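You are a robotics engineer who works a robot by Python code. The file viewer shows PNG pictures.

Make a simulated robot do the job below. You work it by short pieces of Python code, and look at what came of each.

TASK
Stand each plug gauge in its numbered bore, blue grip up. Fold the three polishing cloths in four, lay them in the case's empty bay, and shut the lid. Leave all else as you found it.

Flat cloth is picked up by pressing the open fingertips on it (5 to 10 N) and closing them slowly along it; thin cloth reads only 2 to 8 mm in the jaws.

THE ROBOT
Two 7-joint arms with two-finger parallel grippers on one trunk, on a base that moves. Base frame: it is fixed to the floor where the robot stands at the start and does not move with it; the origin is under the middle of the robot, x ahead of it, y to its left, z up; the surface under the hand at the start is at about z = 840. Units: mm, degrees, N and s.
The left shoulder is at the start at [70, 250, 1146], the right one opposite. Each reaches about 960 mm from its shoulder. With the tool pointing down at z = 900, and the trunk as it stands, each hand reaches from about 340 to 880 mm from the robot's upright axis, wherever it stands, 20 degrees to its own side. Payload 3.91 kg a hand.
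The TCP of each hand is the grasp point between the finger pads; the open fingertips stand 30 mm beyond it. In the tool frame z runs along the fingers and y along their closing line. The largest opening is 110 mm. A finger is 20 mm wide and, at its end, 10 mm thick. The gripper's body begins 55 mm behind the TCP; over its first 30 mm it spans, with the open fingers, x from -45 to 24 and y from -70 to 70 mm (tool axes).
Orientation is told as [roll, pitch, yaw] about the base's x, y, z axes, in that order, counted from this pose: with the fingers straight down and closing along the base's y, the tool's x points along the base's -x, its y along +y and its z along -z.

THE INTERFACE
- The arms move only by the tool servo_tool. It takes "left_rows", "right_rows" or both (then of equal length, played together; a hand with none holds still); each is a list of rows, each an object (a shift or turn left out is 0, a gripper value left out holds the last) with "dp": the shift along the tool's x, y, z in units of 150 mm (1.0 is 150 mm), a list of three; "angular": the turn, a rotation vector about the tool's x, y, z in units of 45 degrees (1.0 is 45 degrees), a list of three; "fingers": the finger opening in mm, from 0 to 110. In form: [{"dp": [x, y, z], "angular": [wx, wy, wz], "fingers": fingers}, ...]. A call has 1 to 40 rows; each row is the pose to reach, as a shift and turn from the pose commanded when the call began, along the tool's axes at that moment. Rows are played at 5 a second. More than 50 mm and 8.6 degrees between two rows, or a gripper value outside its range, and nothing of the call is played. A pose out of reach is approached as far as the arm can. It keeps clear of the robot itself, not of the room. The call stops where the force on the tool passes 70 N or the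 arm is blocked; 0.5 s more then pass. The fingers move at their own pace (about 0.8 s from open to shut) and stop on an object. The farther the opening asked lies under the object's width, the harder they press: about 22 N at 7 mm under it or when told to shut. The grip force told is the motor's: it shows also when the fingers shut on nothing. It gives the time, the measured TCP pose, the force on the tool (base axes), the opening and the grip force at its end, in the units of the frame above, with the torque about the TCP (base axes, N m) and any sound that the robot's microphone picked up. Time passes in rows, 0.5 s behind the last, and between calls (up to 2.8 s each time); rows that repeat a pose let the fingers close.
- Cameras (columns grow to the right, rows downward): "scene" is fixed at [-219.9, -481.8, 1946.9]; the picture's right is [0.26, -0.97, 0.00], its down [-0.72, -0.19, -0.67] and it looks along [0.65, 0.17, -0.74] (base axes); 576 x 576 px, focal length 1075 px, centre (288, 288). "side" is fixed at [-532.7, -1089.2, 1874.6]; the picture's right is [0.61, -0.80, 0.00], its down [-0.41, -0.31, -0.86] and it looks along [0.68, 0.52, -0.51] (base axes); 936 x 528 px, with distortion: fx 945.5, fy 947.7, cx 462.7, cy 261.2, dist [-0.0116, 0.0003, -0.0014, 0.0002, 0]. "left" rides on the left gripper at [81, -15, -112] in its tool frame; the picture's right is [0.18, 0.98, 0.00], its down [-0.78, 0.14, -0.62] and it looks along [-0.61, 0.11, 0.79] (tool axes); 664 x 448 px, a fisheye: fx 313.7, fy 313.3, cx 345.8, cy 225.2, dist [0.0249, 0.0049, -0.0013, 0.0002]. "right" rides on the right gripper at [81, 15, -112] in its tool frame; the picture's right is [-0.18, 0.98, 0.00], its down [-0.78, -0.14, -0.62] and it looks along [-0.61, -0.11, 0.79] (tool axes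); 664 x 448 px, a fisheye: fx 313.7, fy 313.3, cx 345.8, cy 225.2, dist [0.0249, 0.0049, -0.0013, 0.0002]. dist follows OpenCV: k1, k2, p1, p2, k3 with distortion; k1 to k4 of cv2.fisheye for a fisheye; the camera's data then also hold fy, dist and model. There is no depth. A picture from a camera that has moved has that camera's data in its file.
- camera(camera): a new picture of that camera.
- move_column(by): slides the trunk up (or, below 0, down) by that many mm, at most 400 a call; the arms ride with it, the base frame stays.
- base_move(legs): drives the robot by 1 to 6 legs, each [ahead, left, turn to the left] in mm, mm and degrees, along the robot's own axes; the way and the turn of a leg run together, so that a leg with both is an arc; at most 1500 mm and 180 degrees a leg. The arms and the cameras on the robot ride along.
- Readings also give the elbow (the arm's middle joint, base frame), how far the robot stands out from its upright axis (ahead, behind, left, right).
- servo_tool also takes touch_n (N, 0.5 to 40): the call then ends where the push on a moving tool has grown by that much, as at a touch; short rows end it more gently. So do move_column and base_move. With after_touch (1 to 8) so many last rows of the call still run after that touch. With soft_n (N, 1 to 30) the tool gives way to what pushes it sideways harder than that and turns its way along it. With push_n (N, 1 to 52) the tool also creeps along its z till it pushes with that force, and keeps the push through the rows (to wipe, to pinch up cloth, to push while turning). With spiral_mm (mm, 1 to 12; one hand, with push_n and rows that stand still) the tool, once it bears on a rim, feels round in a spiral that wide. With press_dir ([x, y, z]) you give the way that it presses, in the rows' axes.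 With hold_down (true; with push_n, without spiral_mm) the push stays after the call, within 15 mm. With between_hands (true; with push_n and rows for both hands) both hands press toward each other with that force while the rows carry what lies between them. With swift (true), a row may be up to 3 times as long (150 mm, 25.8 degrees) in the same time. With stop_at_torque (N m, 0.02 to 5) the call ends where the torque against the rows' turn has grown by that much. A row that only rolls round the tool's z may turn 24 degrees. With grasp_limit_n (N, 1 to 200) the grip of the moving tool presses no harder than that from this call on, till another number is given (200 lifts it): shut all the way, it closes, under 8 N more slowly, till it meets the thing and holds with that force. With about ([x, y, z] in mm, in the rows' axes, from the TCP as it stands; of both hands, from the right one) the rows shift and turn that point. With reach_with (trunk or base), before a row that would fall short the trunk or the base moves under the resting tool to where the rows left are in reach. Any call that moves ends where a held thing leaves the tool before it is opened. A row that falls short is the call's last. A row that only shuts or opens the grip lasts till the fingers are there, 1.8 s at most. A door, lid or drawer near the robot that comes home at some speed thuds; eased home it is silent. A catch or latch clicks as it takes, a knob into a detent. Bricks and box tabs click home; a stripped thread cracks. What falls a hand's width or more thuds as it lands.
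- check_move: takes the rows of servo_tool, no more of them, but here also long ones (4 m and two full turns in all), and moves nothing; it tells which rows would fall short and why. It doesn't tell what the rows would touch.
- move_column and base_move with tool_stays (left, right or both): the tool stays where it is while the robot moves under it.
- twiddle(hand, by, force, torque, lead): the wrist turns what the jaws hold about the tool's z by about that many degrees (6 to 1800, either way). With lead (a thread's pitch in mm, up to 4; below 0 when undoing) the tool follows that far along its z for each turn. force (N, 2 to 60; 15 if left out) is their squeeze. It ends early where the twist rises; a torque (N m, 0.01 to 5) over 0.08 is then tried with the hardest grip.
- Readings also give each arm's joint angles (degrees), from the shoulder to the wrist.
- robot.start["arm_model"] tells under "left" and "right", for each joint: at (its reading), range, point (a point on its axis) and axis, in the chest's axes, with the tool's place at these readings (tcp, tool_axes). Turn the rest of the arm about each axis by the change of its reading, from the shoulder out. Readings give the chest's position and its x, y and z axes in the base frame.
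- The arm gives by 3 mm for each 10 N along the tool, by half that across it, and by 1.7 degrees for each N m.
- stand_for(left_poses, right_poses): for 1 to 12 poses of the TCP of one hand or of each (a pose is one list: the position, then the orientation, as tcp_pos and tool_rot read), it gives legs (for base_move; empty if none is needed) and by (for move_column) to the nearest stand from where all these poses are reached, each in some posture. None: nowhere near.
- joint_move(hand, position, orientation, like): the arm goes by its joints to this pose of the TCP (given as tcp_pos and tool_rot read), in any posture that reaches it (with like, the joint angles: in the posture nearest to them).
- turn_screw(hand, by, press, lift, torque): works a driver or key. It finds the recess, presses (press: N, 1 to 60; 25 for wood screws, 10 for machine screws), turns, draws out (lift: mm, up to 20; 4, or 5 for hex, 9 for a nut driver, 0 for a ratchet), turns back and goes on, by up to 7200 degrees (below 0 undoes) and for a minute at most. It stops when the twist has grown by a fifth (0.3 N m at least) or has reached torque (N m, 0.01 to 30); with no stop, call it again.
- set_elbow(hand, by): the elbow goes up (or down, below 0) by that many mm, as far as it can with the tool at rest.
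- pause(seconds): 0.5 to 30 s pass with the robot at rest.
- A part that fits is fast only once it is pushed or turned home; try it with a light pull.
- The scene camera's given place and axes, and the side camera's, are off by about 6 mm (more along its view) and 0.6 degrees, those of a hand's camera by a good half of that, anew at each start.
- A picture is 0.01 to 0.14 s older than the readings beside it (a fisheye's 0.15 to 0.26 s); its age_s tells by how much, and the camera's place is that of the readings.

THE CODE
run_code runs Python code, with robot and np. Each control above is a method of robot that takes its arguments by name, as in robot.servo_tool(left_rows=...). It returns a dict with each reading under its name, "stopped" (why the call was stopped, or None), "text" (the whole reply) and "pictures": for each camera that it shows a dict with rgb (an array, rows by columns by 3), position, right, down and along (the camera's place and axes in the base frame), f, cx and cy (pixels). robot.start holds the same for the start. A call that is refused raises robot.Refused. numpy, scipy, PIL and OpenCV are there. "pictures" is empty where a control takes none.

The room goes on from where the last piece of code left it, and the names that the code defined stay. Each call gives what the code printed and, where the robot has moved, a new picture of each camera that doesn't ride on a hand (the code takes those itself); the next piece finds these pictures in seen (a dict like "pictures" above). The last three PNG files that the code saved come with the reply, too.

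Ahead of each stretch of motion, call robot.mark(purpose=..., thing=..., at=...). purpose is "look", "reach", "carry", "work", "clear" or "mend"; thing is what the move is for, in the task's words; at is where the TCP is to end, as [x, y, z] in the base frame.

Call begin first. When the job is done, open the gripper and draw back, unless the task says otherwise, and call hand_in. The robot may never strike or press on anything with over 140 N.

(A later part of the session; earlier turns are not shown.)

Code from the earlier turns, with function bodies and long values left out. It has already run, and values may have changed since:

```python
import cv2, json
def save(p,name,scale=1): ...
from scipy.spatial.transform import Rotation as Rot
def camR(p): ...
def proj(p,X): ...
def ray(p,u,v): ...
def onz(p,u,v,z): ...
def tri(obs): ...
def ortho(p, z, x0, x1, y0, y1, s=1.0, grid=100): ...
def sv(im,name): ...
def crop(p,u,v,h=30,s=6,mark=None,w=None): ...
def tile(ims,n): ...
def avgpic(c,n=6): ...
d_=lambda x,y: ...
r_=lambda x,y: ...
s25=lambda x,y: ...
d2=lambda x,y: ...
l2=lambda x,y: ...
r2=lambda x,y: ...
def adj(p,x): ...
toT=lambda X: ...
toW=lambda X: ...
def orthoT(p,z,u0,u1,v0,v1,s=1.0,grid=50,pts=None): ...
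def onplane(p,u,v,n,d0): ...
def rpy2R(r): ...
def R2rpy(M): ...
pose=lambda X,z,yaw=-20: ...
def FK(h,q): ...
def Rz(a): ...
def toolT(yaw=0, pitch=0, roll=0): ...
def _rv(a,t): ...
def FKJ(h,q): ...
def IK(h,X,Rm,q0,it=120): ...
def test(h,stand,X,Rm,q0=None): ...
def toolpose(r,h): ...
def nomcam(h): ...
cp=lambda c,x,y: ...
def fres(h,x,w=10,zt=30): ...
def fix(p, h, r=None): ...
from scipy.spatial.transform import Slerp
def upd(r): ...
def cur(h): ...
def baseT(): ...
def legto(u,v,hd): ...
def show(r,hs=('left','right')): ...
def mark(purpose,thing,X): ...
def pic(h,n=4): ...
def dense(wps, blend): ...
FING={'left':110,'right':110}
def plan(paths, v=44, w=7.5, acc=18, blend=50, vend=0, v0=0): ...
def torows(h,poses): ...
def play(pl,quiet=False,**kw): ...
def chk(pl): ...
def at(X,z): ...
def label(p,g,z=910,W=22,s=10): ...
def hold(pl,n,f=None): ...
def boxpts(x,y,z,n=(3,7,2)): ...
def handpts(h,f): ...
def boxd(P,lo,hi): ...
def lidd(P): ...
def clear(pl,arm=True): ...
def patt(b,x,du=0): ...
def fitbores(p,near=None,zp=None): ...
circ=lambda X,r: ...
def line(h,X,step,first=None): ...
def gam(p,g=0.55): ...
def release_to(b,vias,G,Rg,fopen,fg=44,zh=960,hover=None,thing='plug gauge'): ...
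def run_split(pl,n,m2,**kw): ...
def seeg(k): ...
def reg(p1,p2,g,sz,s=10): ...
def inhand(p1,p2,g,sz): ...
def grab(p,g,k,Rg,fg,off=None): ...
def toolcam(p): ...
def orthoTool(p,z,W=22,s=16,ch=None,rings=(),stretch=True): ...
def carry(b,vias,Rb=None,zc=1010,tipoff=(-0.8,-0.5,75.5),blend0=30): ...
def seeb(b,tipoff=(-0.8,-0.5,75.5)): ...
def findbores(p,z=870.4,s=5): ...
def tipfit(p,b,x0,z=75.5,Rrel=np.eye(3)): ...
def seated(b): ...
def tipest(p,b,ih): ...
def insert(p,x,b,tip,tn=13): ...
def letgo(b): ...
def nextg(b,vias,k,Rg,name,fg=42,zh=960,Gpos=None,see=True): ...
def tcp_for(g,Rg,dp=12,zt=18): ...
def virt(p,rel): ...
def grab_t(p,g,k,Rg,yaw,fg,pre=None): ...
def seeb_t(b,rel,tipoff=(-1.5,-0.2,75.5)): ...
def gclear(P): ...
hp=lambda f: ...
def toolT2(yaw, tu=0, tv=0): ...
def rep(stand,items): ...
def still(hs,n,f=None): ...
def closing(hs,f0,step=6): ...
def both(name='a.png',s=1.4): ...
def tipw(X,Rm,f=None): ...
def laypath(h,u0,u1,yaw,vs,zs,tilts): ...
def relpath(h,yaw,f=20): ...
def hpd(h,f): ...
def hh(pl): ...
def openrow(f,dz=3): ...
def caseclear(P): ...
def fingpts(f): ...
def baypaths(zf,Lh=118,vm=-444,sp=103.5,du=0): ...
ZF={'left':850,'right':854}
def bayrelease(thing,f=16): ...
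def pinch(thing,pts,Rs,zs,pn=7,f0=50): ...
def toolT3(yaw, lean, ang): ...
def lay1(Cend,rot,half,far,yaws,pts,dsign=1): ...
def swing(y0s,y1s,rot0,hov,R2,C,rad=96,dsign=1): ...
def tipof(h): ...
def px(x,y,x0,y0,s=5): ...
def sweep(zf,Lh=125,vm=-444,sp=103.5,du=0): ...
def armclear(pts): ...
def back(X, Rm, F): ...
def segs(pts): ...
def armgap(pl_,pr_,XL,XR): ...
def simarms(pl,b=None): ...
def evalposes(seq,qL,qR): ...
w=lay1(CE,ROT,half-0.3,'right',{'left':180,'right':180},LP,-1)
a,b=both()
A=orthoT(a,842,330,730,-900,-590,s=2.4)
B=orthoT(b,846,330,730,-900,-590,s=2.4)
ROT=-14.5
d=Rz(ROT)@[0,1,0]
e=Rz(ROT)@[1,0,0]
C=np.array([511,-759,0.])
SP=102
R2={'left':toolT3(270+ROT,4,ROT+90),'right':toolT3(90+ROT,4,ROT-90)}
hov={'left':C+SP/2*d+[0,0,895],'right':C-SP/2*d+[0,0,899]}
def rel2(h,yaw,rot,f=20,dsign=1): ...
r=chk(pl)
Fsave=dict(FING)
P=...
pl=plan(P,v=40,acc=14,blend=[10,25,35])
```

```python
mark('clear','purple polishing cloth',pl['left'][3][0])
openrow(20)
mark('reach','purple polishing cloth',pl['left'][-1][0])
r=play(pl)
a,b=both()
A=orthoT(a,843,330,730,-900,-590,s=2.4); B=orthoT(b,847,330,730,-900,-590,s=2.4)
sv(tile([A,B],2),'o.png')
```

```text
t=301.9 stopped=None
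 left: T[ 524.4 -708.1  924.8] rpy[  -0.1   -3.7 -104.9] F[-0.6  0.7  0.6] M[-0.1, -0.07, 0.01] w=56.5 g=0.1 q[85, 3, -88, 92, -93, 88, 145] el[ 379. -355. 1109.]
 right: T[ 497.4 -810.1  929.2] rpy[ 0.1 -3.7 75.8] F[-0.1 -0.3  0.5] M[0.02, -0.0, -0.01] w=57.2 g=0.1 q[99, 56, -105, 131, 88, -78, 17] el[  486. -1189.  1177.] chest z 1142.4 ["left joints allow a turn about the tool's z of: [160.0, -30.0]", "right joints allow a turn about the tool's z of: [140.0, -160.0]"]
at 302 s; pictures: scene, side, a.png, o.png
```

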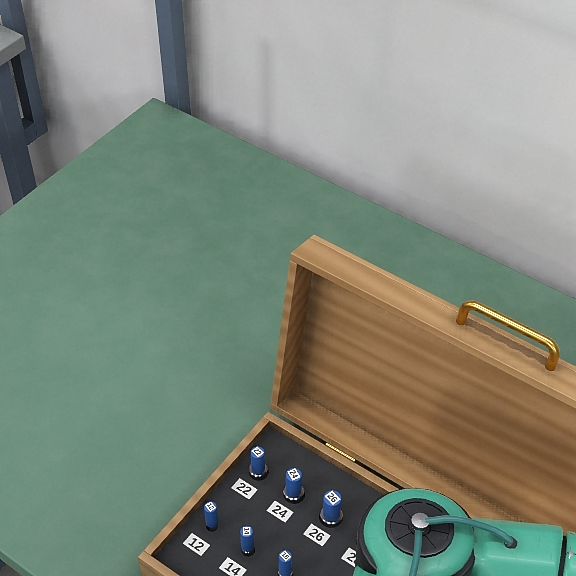

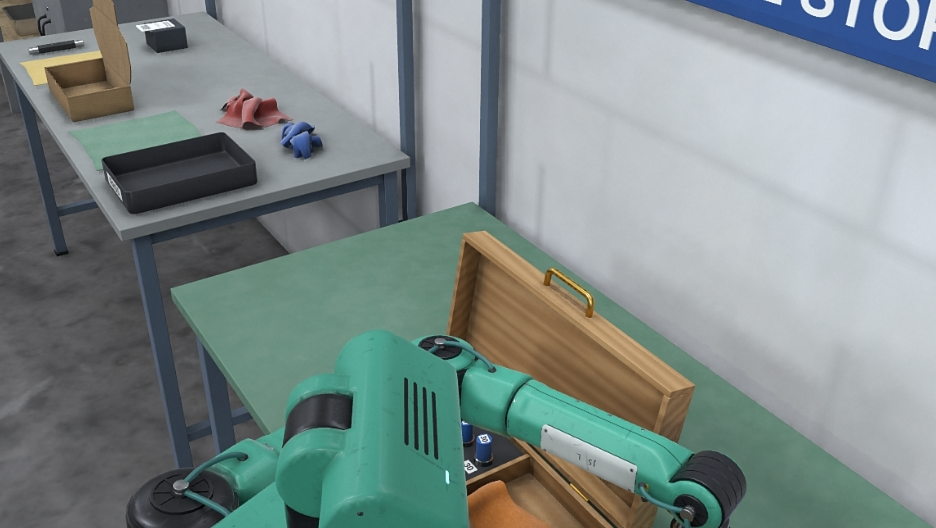

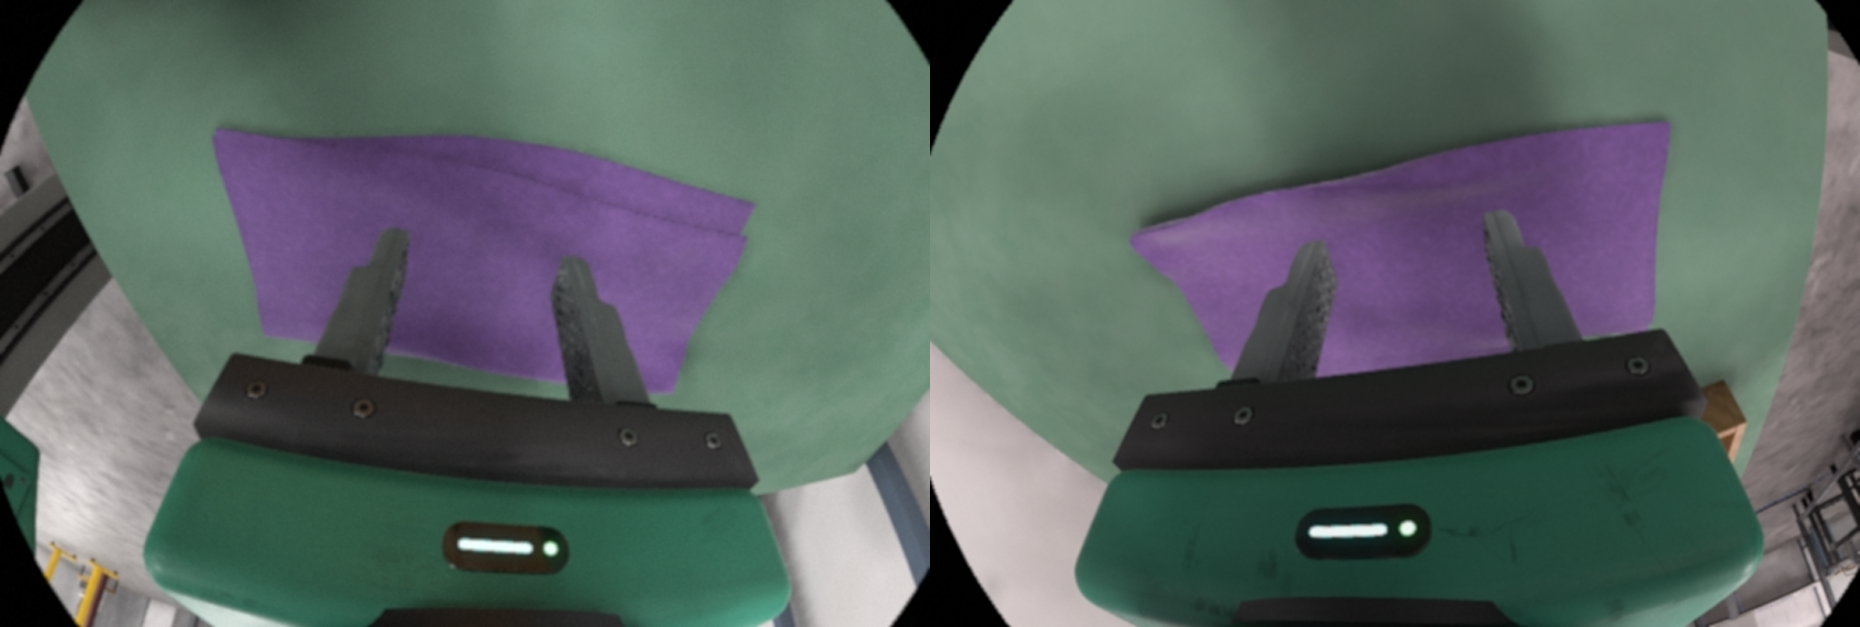

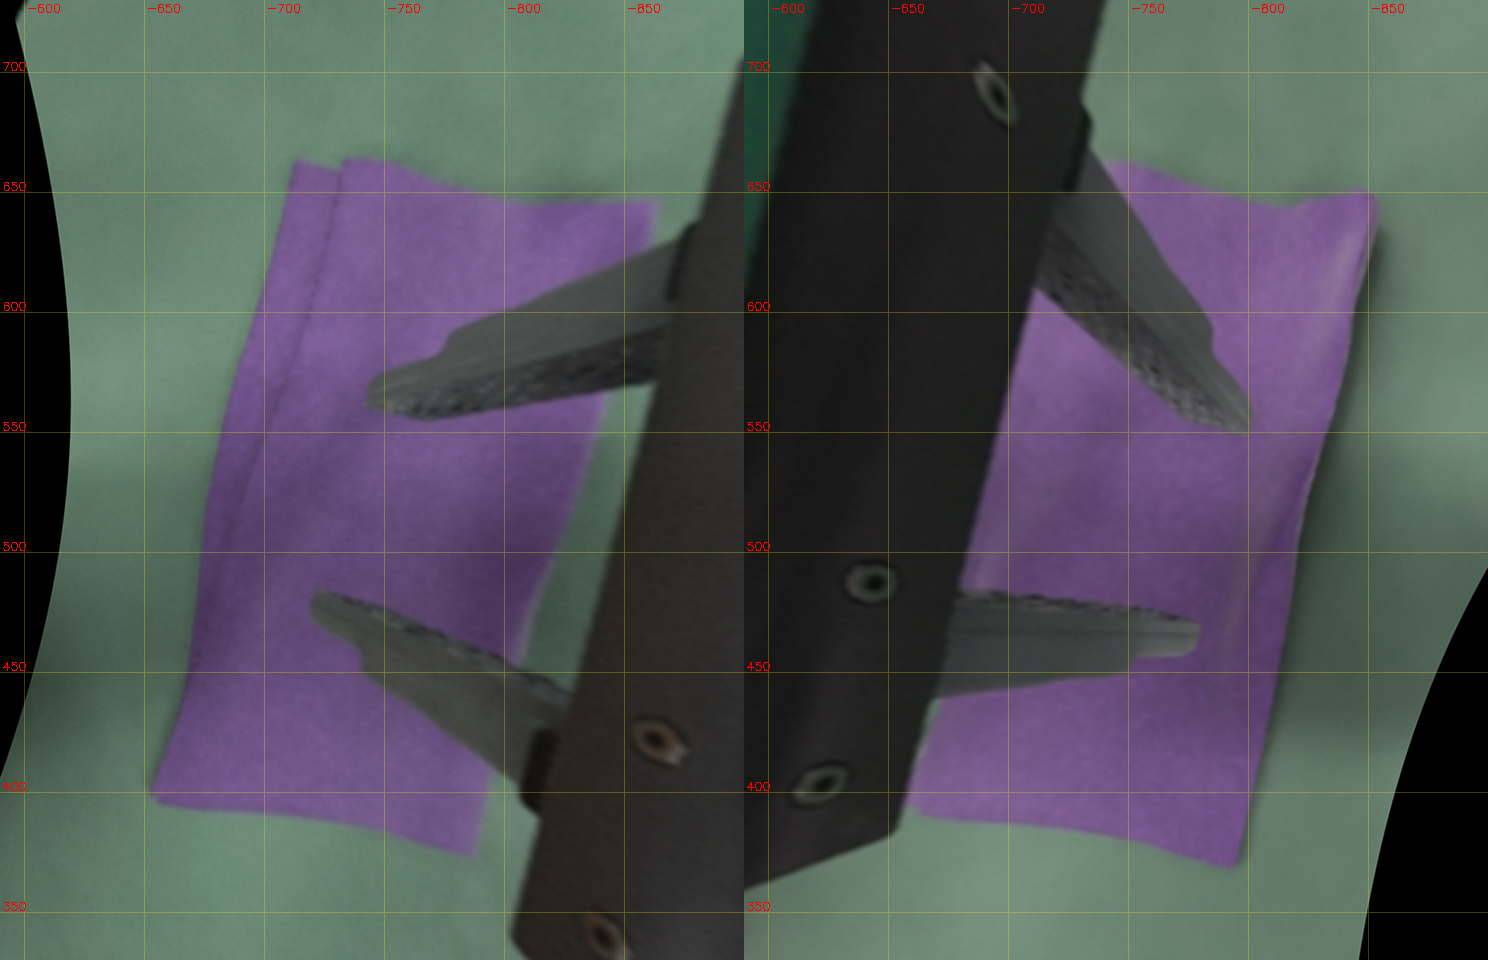

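```python
ROT=-13.2
R2={'left':toolT3(270+ROT,4.5,ROT+90),'right':toolT3(90+ROT,4.5,ROT-90)}
pts={'left':(529.5,-712.5),'right':(505,-809)}; zs={'left':847,'right':851.5}
pl=plan({h:[tipw([*pts[h],zs[h]],R2[h],58)] for h in ('left','right')},v=22); clear(pl); assert hh(pl)>19
mark('reach','purple polishing cloth',pl['left'][-1][0]); play(pl,quiet=True)
mark('work','purple polishing cloth',cur('left')[0]-[0,0,4])
r=play(still(['left','right'],4),push_n=8)
assert min(r['left_wrist_force'][2],r['right_wrist_force'][2])>4.5
r=play({h:[(*cur(h),float(f)) for f in (51,44,37,30,23,16,0,0)] for h in ('left','right')},push_n=8)
a,b=both()
```

```text
clearance hand/arm/joint margin {'left': (50, 64, 25), 'right': (228, 235, 14)}
hand-hand [23, 23, 23, 24]
t=304.9 stopped=None
 left: T[ 529.8 -710.9  872.4] rpy[   0.1   -4.5 -103.2] F[0.5 1.7 8.9] M[0.02, 0.05, -0.02] w=56.3 g=0.0 q[81, 2, -92, 90, -96, 84, 145] el[ 377. -359. 1081.]
 right: T[ 505.4 -810.2  877.1] rpy[-0.2 -4.8 76.9] F[-1.4 -1.2  8.5] M[-0.14, -0.09, -0.06] w=57.1 g=0.1 q[95, 56, -109, 129, 81, -72, 15] el[  489. -1185.  1158.] chest z 1143.3 ["left joints allow a turn about the tool's z of: [160.0, -40.0]", "right joints allow a turn about the tool's z of: [140.0, -160.0]"]
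t=311.7 stopped=None
 left: T[ 529.2 -711.5  872.7] rpy[   0.3   -4.7 -103. ] F[-2.   0.5  8.1] M[-0.04, -0.03, 0.02] w=6.5 g=2.4 q[81, 3, -92, 90, -97, 84, 146] el[ 376. -359. 1081.]
 right: T[ 505.2 -809.8  877. ] rpy[ 0.  -4.4 76.8] F[0.1 0.4 6.6] M[0.01, -0.04, -0.02] w=6.8 g=2.1 q[95, 56, -109, 129, 81, -72, 15] el[  491. -1183.  1157.] chest z 1143.1 ["left joints allow a turn about the tool's z of: [160.0, -40.0]", "right joints allow a turn about the tool's z of: [140.0, -160.0]"]
at 312 s; pictures: scene, side, a.png
```

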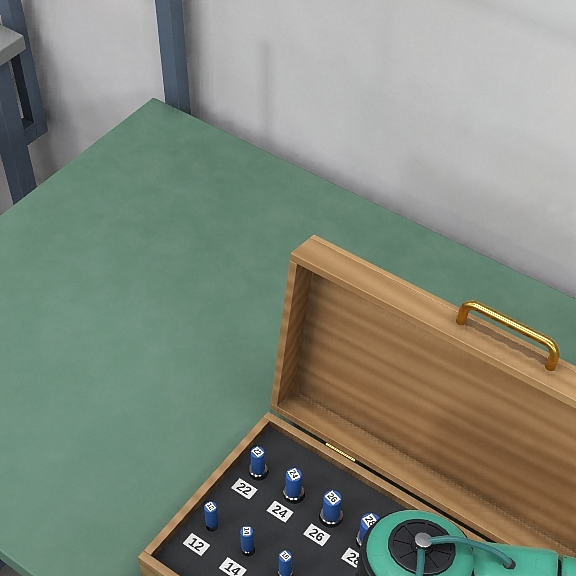

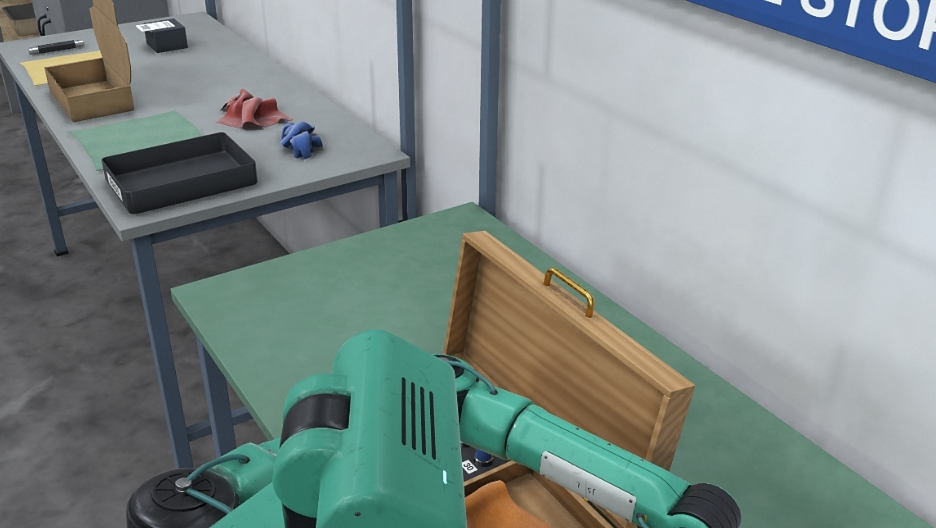

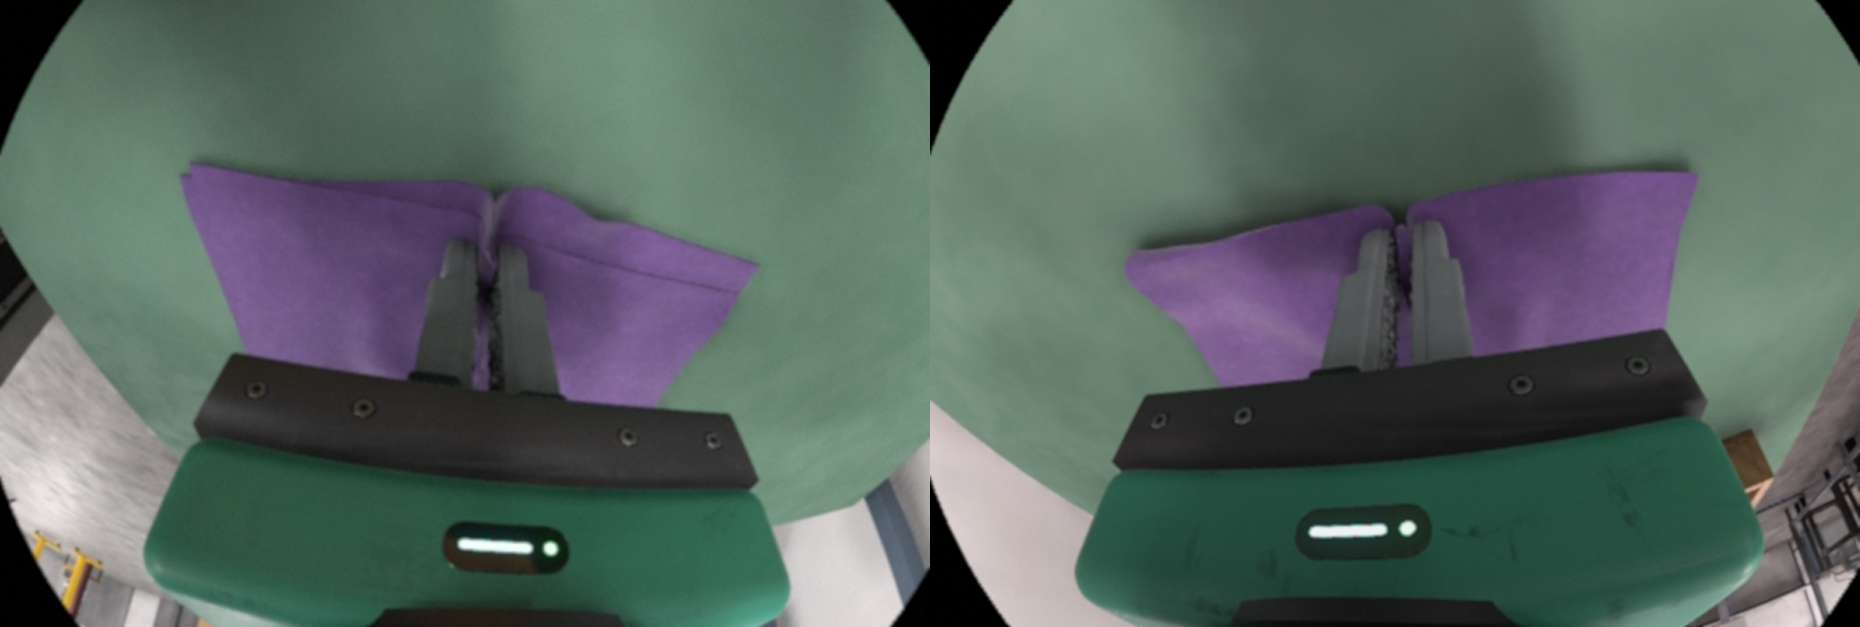

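```python
FING['left']=FING['right']=1.0
P={h:[tipw(tipof(h)+[0,0,120],cur(h)[1],1.0),tipw(tipof(h)+[-25,6,195],cur(h)[1],1.0)] for h in ('left','right')}
pl=plan(P,v=30,acc=8)
for h in pl: pl[h]=[(cur(h)[0]+[0,0,1.5],cur(h)[1],1.0)]+pl[h]
clear(pl); hh(pl)
mark('work','purple polishing cloth',pl['left'][-1][0])
r=play(pl)
a,b=both()
za=cv2.resize(a['rgb'][60:260,270:450],None,fx=5,fy=5,interpolation=cv2.INTER_CUBIC)
zb=cv2.resize(b['rgb'][60:260,250:430],None,fx=5,fy=5,interpolation=cv2.INTER_CUBIC)
sv(tile([za,zb],2),'z.png')
```

```text
clearance hand/arm/joint margin {'left': (51, 65, 25), 'right': (226, 233, 14)}
hand-hand [20, 20, 20, 20, 20, 20, 20, 20, 20, 20, 20, 20]
t=315.3 stopped=None
 left: T[ 505.4 -705.3 1064.2] rpy[   0.2   -4.9 -103. ] F[-0.7 -0.1  0.7] M[-0.08, -0.08, 0.01] w=3.6 g=22.0 q[95, 4, -79, 94, -82, 97, 150] el[ 377. -348. 1183.]
 right: T[ 480.5 -805.1 1068.2] rpy[ 0.1 -4.5 76.9] F[-0.1  0.4 -0.1] M[0.04, -0.02, -0.04] w=4.3 g=21.8 q[114, 56, -96, 130, 108, -88, 16] el[  472. -1189.  1239.] chest z 1142.8 ["left joints allow a turn about the tool's z of: [160.0, -20.0]", "right joints allow a turn about the tool's z of: [140.0, -160.0]"]
at 316 s; pictures: scene, side, a.png, z.png
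```

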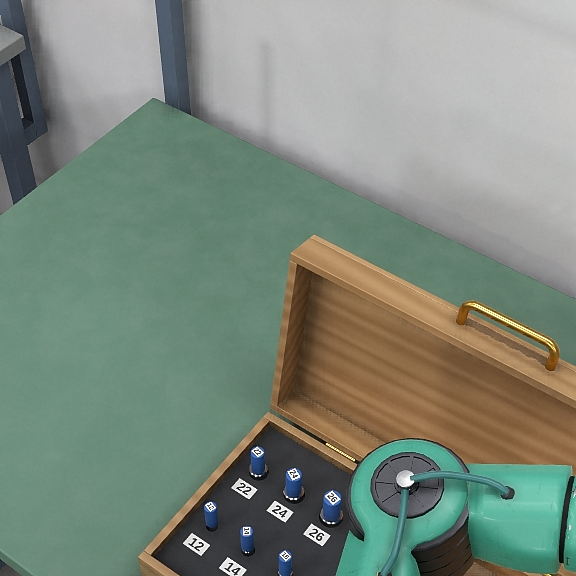

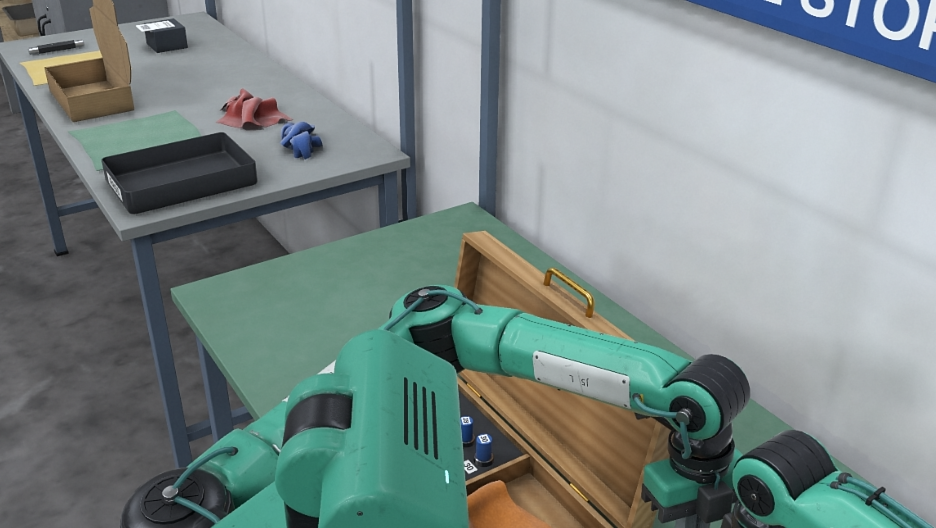

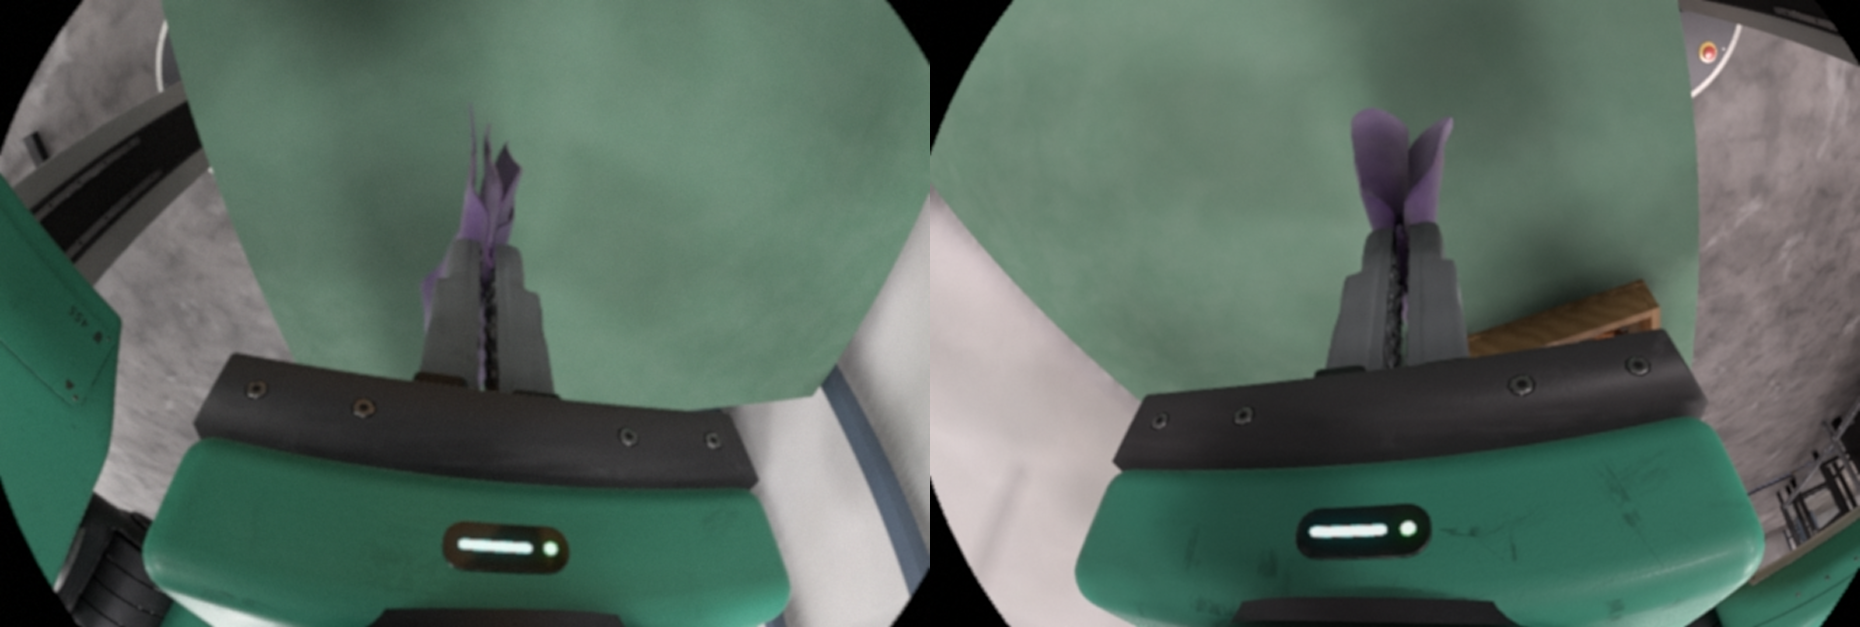

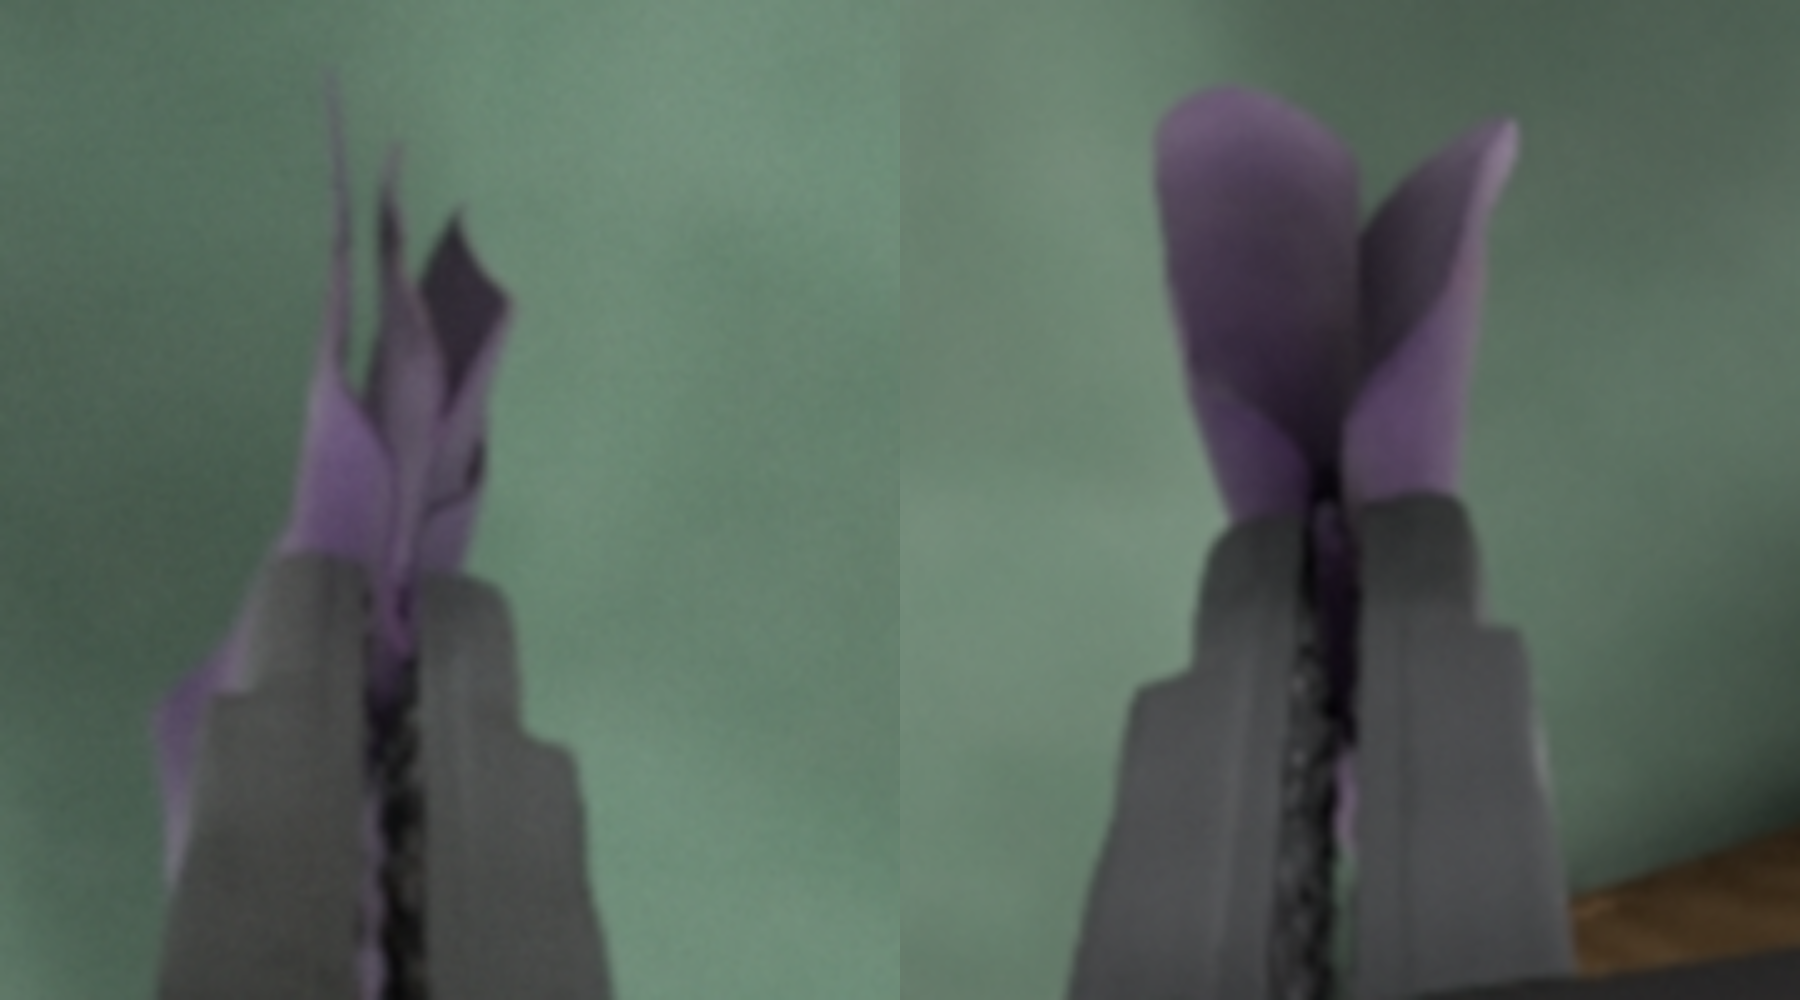

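```python
SPp=np.linalg.norm((tipof('left')-tipof('right'))[:2]); print(SPp)
ZF3={h:z+9 for h,z in ZF.items()}
def bayposes(pts,zf,vm,sp,out=4.7,f=1.0):
    return {h:[tipw([u,vm+s*sp/2,zf[h]+z],toolT2(yaw,-a,out*s),f) for u,z,a in pts] for h,s,yaw in (('left',1,270),('right',-1,90))}
VM=-451
bp=bayposes([(513,160,12),(517,120,14)],ZF3,VM,SPp)
sw=bayposes([(484,118,14),(453,108,15),(423,82,16),(398,42,17),(386,13,17)],ZF3,VM,SPp)
P={}
for h,s,yaw in (('left',1,270),('right',-1,90)):
    t0=tipof(h); t1=bp[h][0][0]+30*bp[h][0][1][:,2]; dz=ZF[h]-850
    m1=t0+(t1-t0)*0.35; m1[2]=1052+dz; m1[0]-=14
    m2=t0+(t1-t0)*0.9; m2[2]=1052+dz; m2[0]-=16
    R1=Slerp([0,1],Rot.from_matrix([cur(h)[1],bp[h][0][1]]))([0.4,0.9]).as_matrix()
    P[h]=[tipw(m1,R1[0],1.0),tipw(m2,R1[1],1.0)]+bp[h]
pl=plan(P,v=28,acc=9,blend=30)
clear(pl); hh(pl); o=simarms(pl)
print([round(float(np.linalg.norm((x[0]+30*x[1][:,2]-y[0]-30*y[1][:,2])[:2])),1) for x,y in zip(pl['left'],pl['right'])])
full=plan({h:P[h]+sw[h] for h in P},v=28,acc=9,blend=25); clear(full); o=simarms(full); r=chk(full)
```

```text
97.95778972329525
clearance hand/arm/joint margin {'left': (34, 105, 22), 'right': (35, 105, 14)}
hand-hand [22, 22, 22, 22, 22, 22, 22, 22, 22, 22, 22, 22, 23, 23, 23, 23]
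arm-arm [113, 113, 113, 113, 113, 112, 113, 113, 113, 113, 113, 113, 113, 113, 113, 113]
{'left': [107, 44, -104, 110, -86, 71, 136], 'right': [111, 8, -105, 98, 94, -75, 17]}
[97.9, 97.8, 97.6, 97.4, 97.2, 97.1, 97.2, 97.2, 97.3, 97.4, 97.6, 97.8, 97.9, 98.0, 98.0, 98.0]
clearance hand/arm/joint margin {'left': (38, 115, 10), 'right': (39, 114, 14)}
arm-arm [113, 113, 113, 113, 113, 113, 113, 113, 113, 113, 113, 113, 113, 113, 113, 113, 113, 113, 113, 113, 113, 113, 113]
{'left': [93, 60, -105, 134, -110, 67, 149], 'right': [101, -2, -108, 111, 78, -77, 43]}
23 rows: every row is in reach
at 316 s; pictures: scene, side
```

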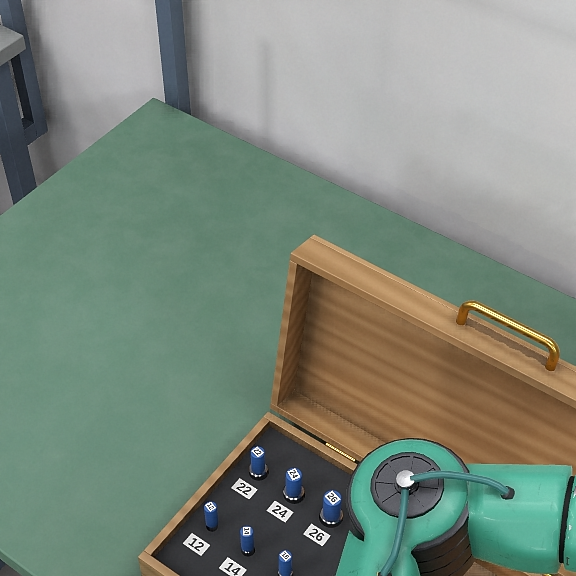

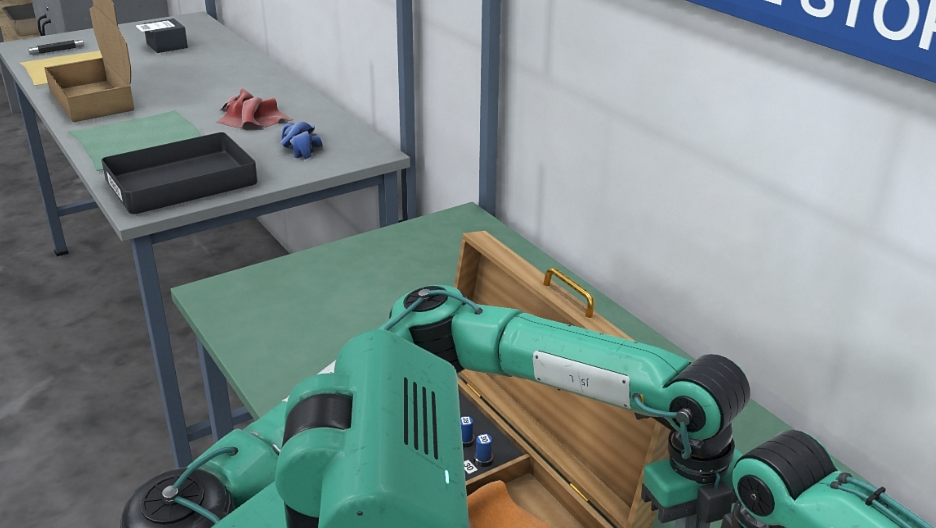

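```python
mark('carry','purple polishing cloth',pl['left'][-1][0])
r=play(pl)
a,b=both()
```

```text
t=320.3 stopped=None
 left: T[ 511.1 -399.3 1008.7] rpy[ 13.7  -4.5 -91.2] F[-0.3 -0.5  0.5] M[-0.12, -0.01, -0.05] w=3.6 g=22.0 q[86, 45, -77, 110, -96, 88, 136] el[ 199. -134. 1128.]
 right: T[ 511.1 -502.5 1013. ] rpy[-13.8  -4.7  90.9] F[-0.3  1.3  0.3] M[0.02, 0.02, -0.04] w=4.3 g=21.9 q[108, 9, -101, 99, 91, -79, 17] el[ 536. -879. 1260.] chest z 1142.9 ["left joints allow a turn about the tool's z of: [160.0, -30.0]", "right joints allow a turn about the tool's z of: [140.0, -160.0]"]
at 320 s; pictures: scene, side, a.png
```

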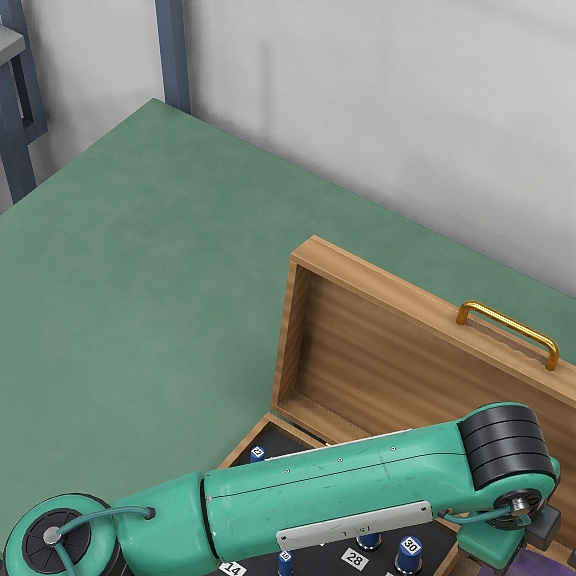

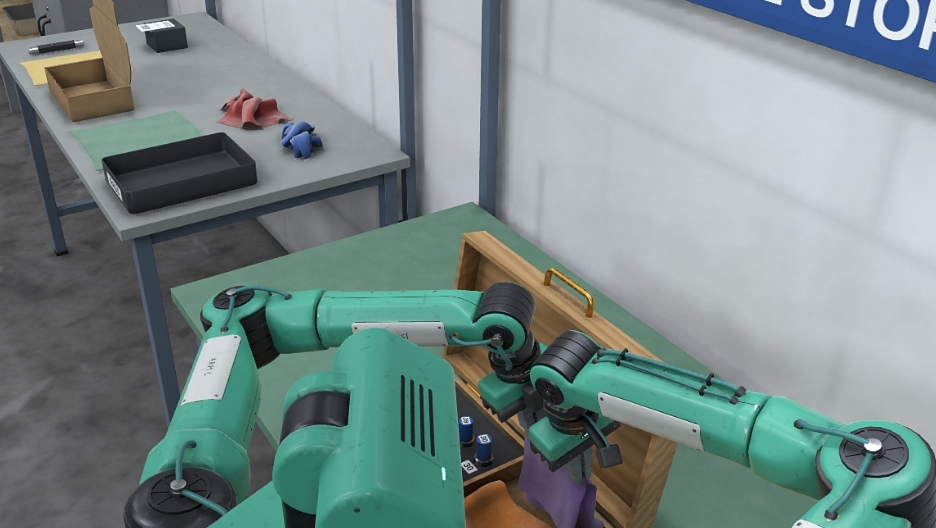

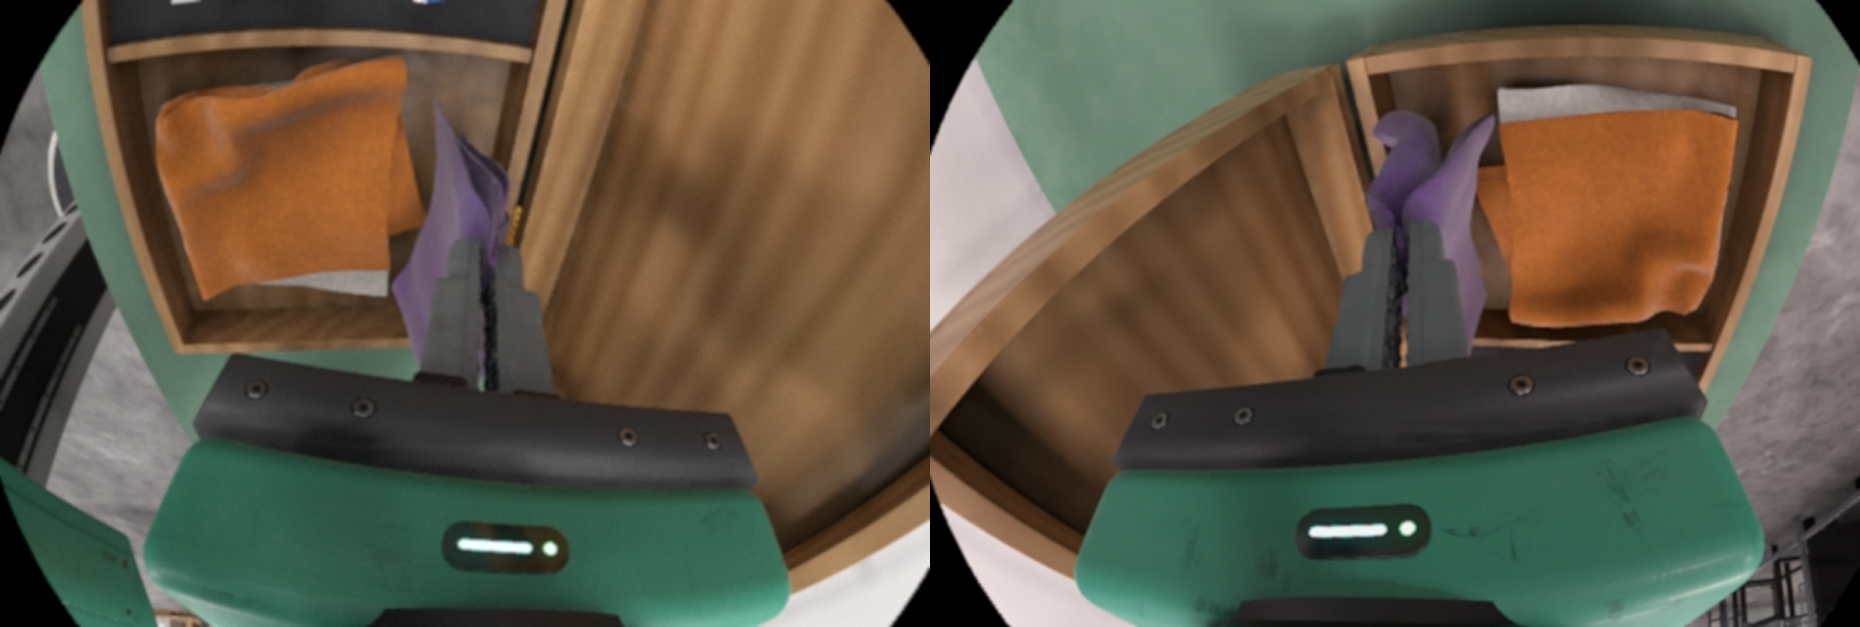

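```python
A=orthoT(a,860,300,600,-580,-300,s=3); B=orthoT(b,863,300,600,-580,-300,s=3)
sv(tile([A,B],2),'o.png')
s=pic('side',3); sv(cv2.resize(s['rgb'][420:528,440:660],None,fx=7,fy=7,interpolation=cv2.INTER_CUBIC),'s.png')
X,er=tri([(a,405/1.4,58/1.4),(b,(1512-930)/1.4,320/1.4)]); print(toT(X),er)
```

```text
[ 491.3 -349.1  868.8] [0.2, 0.2]
at 320 s; pictures: o.png, s.png
```

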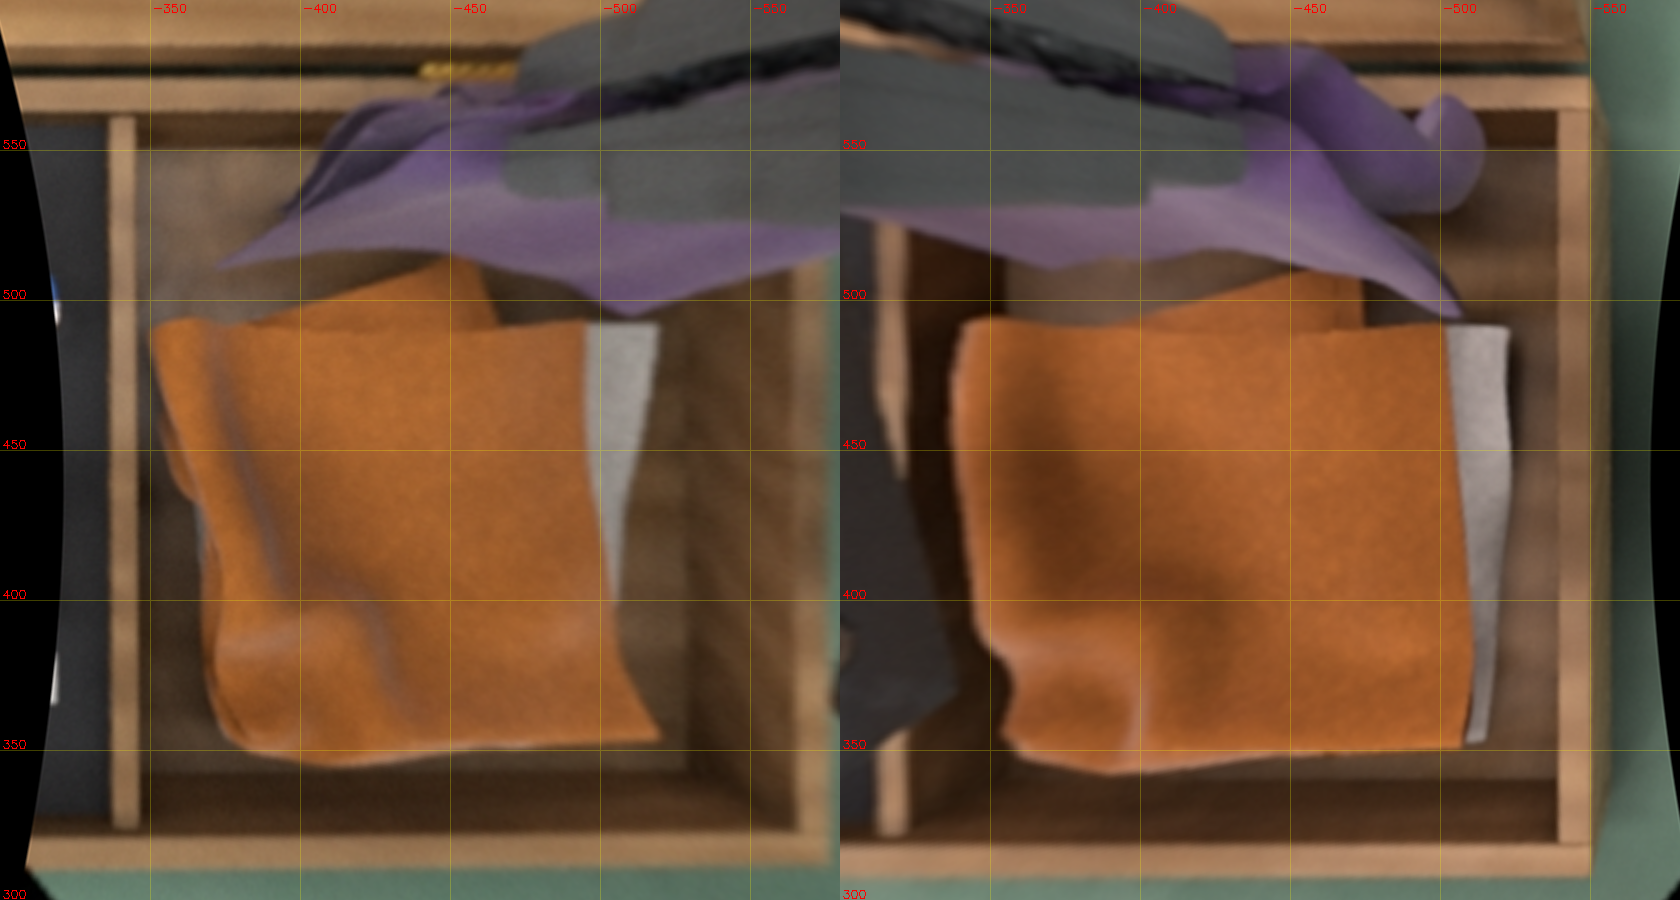

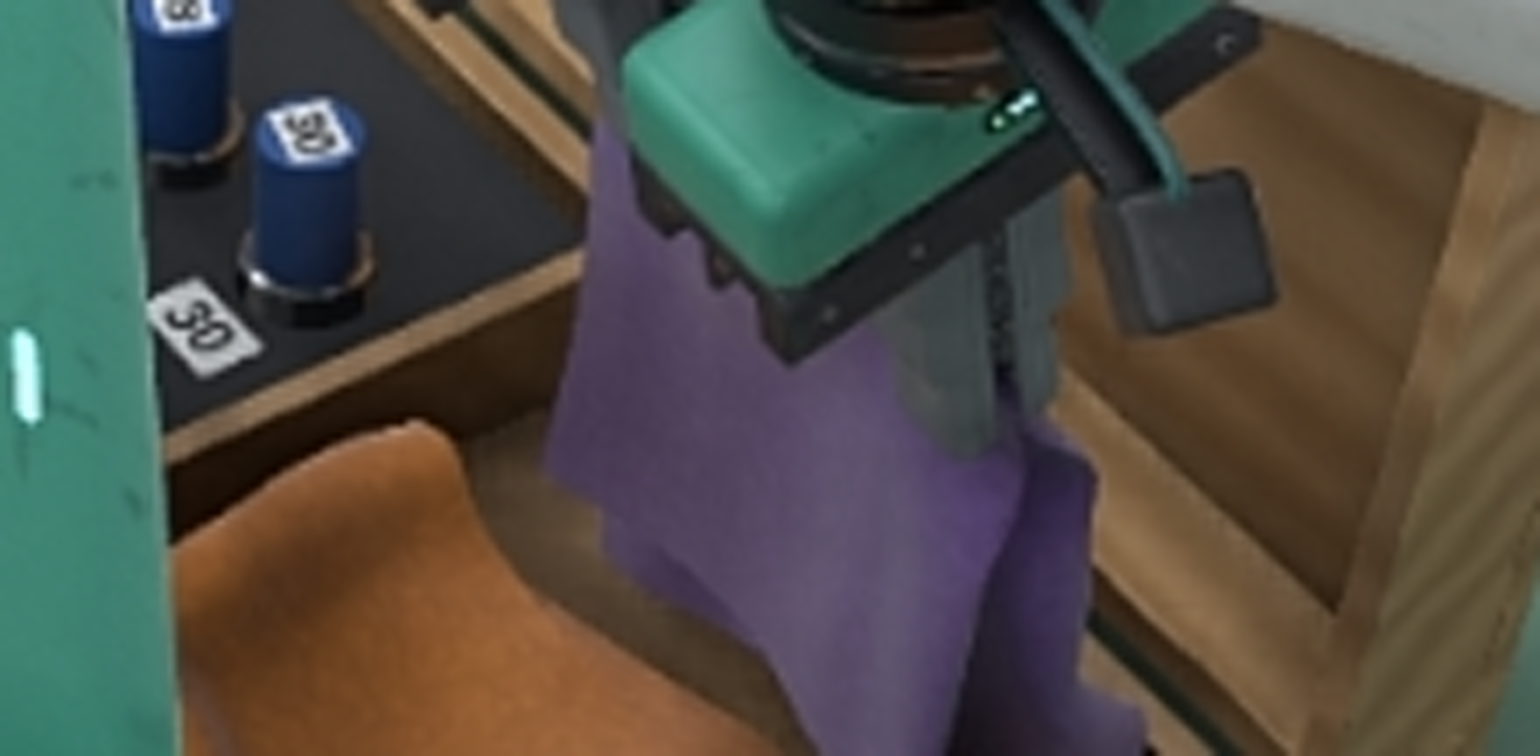

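```python
for nm,obs in (('front-left',[(a,437/1.4,97/1.4),(s,548/7+440-.43,465/7+420-.43)]),('front-right',[(b,(1494-930)/1.4,115/1.4),(a,392/1.4,288/1.4)]),
               ('front-left r',[(a,437/1.4,97/1.4),(b,(1486-930)/1.4,292/1.4)]),
               ('orange bulge',[(s,415/7+440-.43,425/7+420-.43),(a,404/1.4,59/1.4)])):
    X,er=tri(obs); print(nm,np.round(toT(X)),er)
print(tipof('left'),tipof('right'))
za=cv2.resize(a['rgb'][50:260,250:400],None,fx=5,fy=5,interpolation=cv2.INTER_CUBIC)
zb=cv2.resize(b['rgb'][50:260,290:440],None,fx=5,fy=5,interpolation=cv2.INTER_CUBIC)
sv(tile([za,zb],2),'z.png')
```

```text
front-left [ 513. -371.  864.] [1.1, 1.1]
front-right [ 495. -507.  865.] [0.7, 0.7]
front-left r [ 511. -371.  862.] [0.8, 0.8]
orange bulge [ 492. -350.  869.] [1.4, 1.4]
[ 518.1 -401.7  979.6] [ 518.2 -500.   984. ]
at 320 s; pictures: z.png
```

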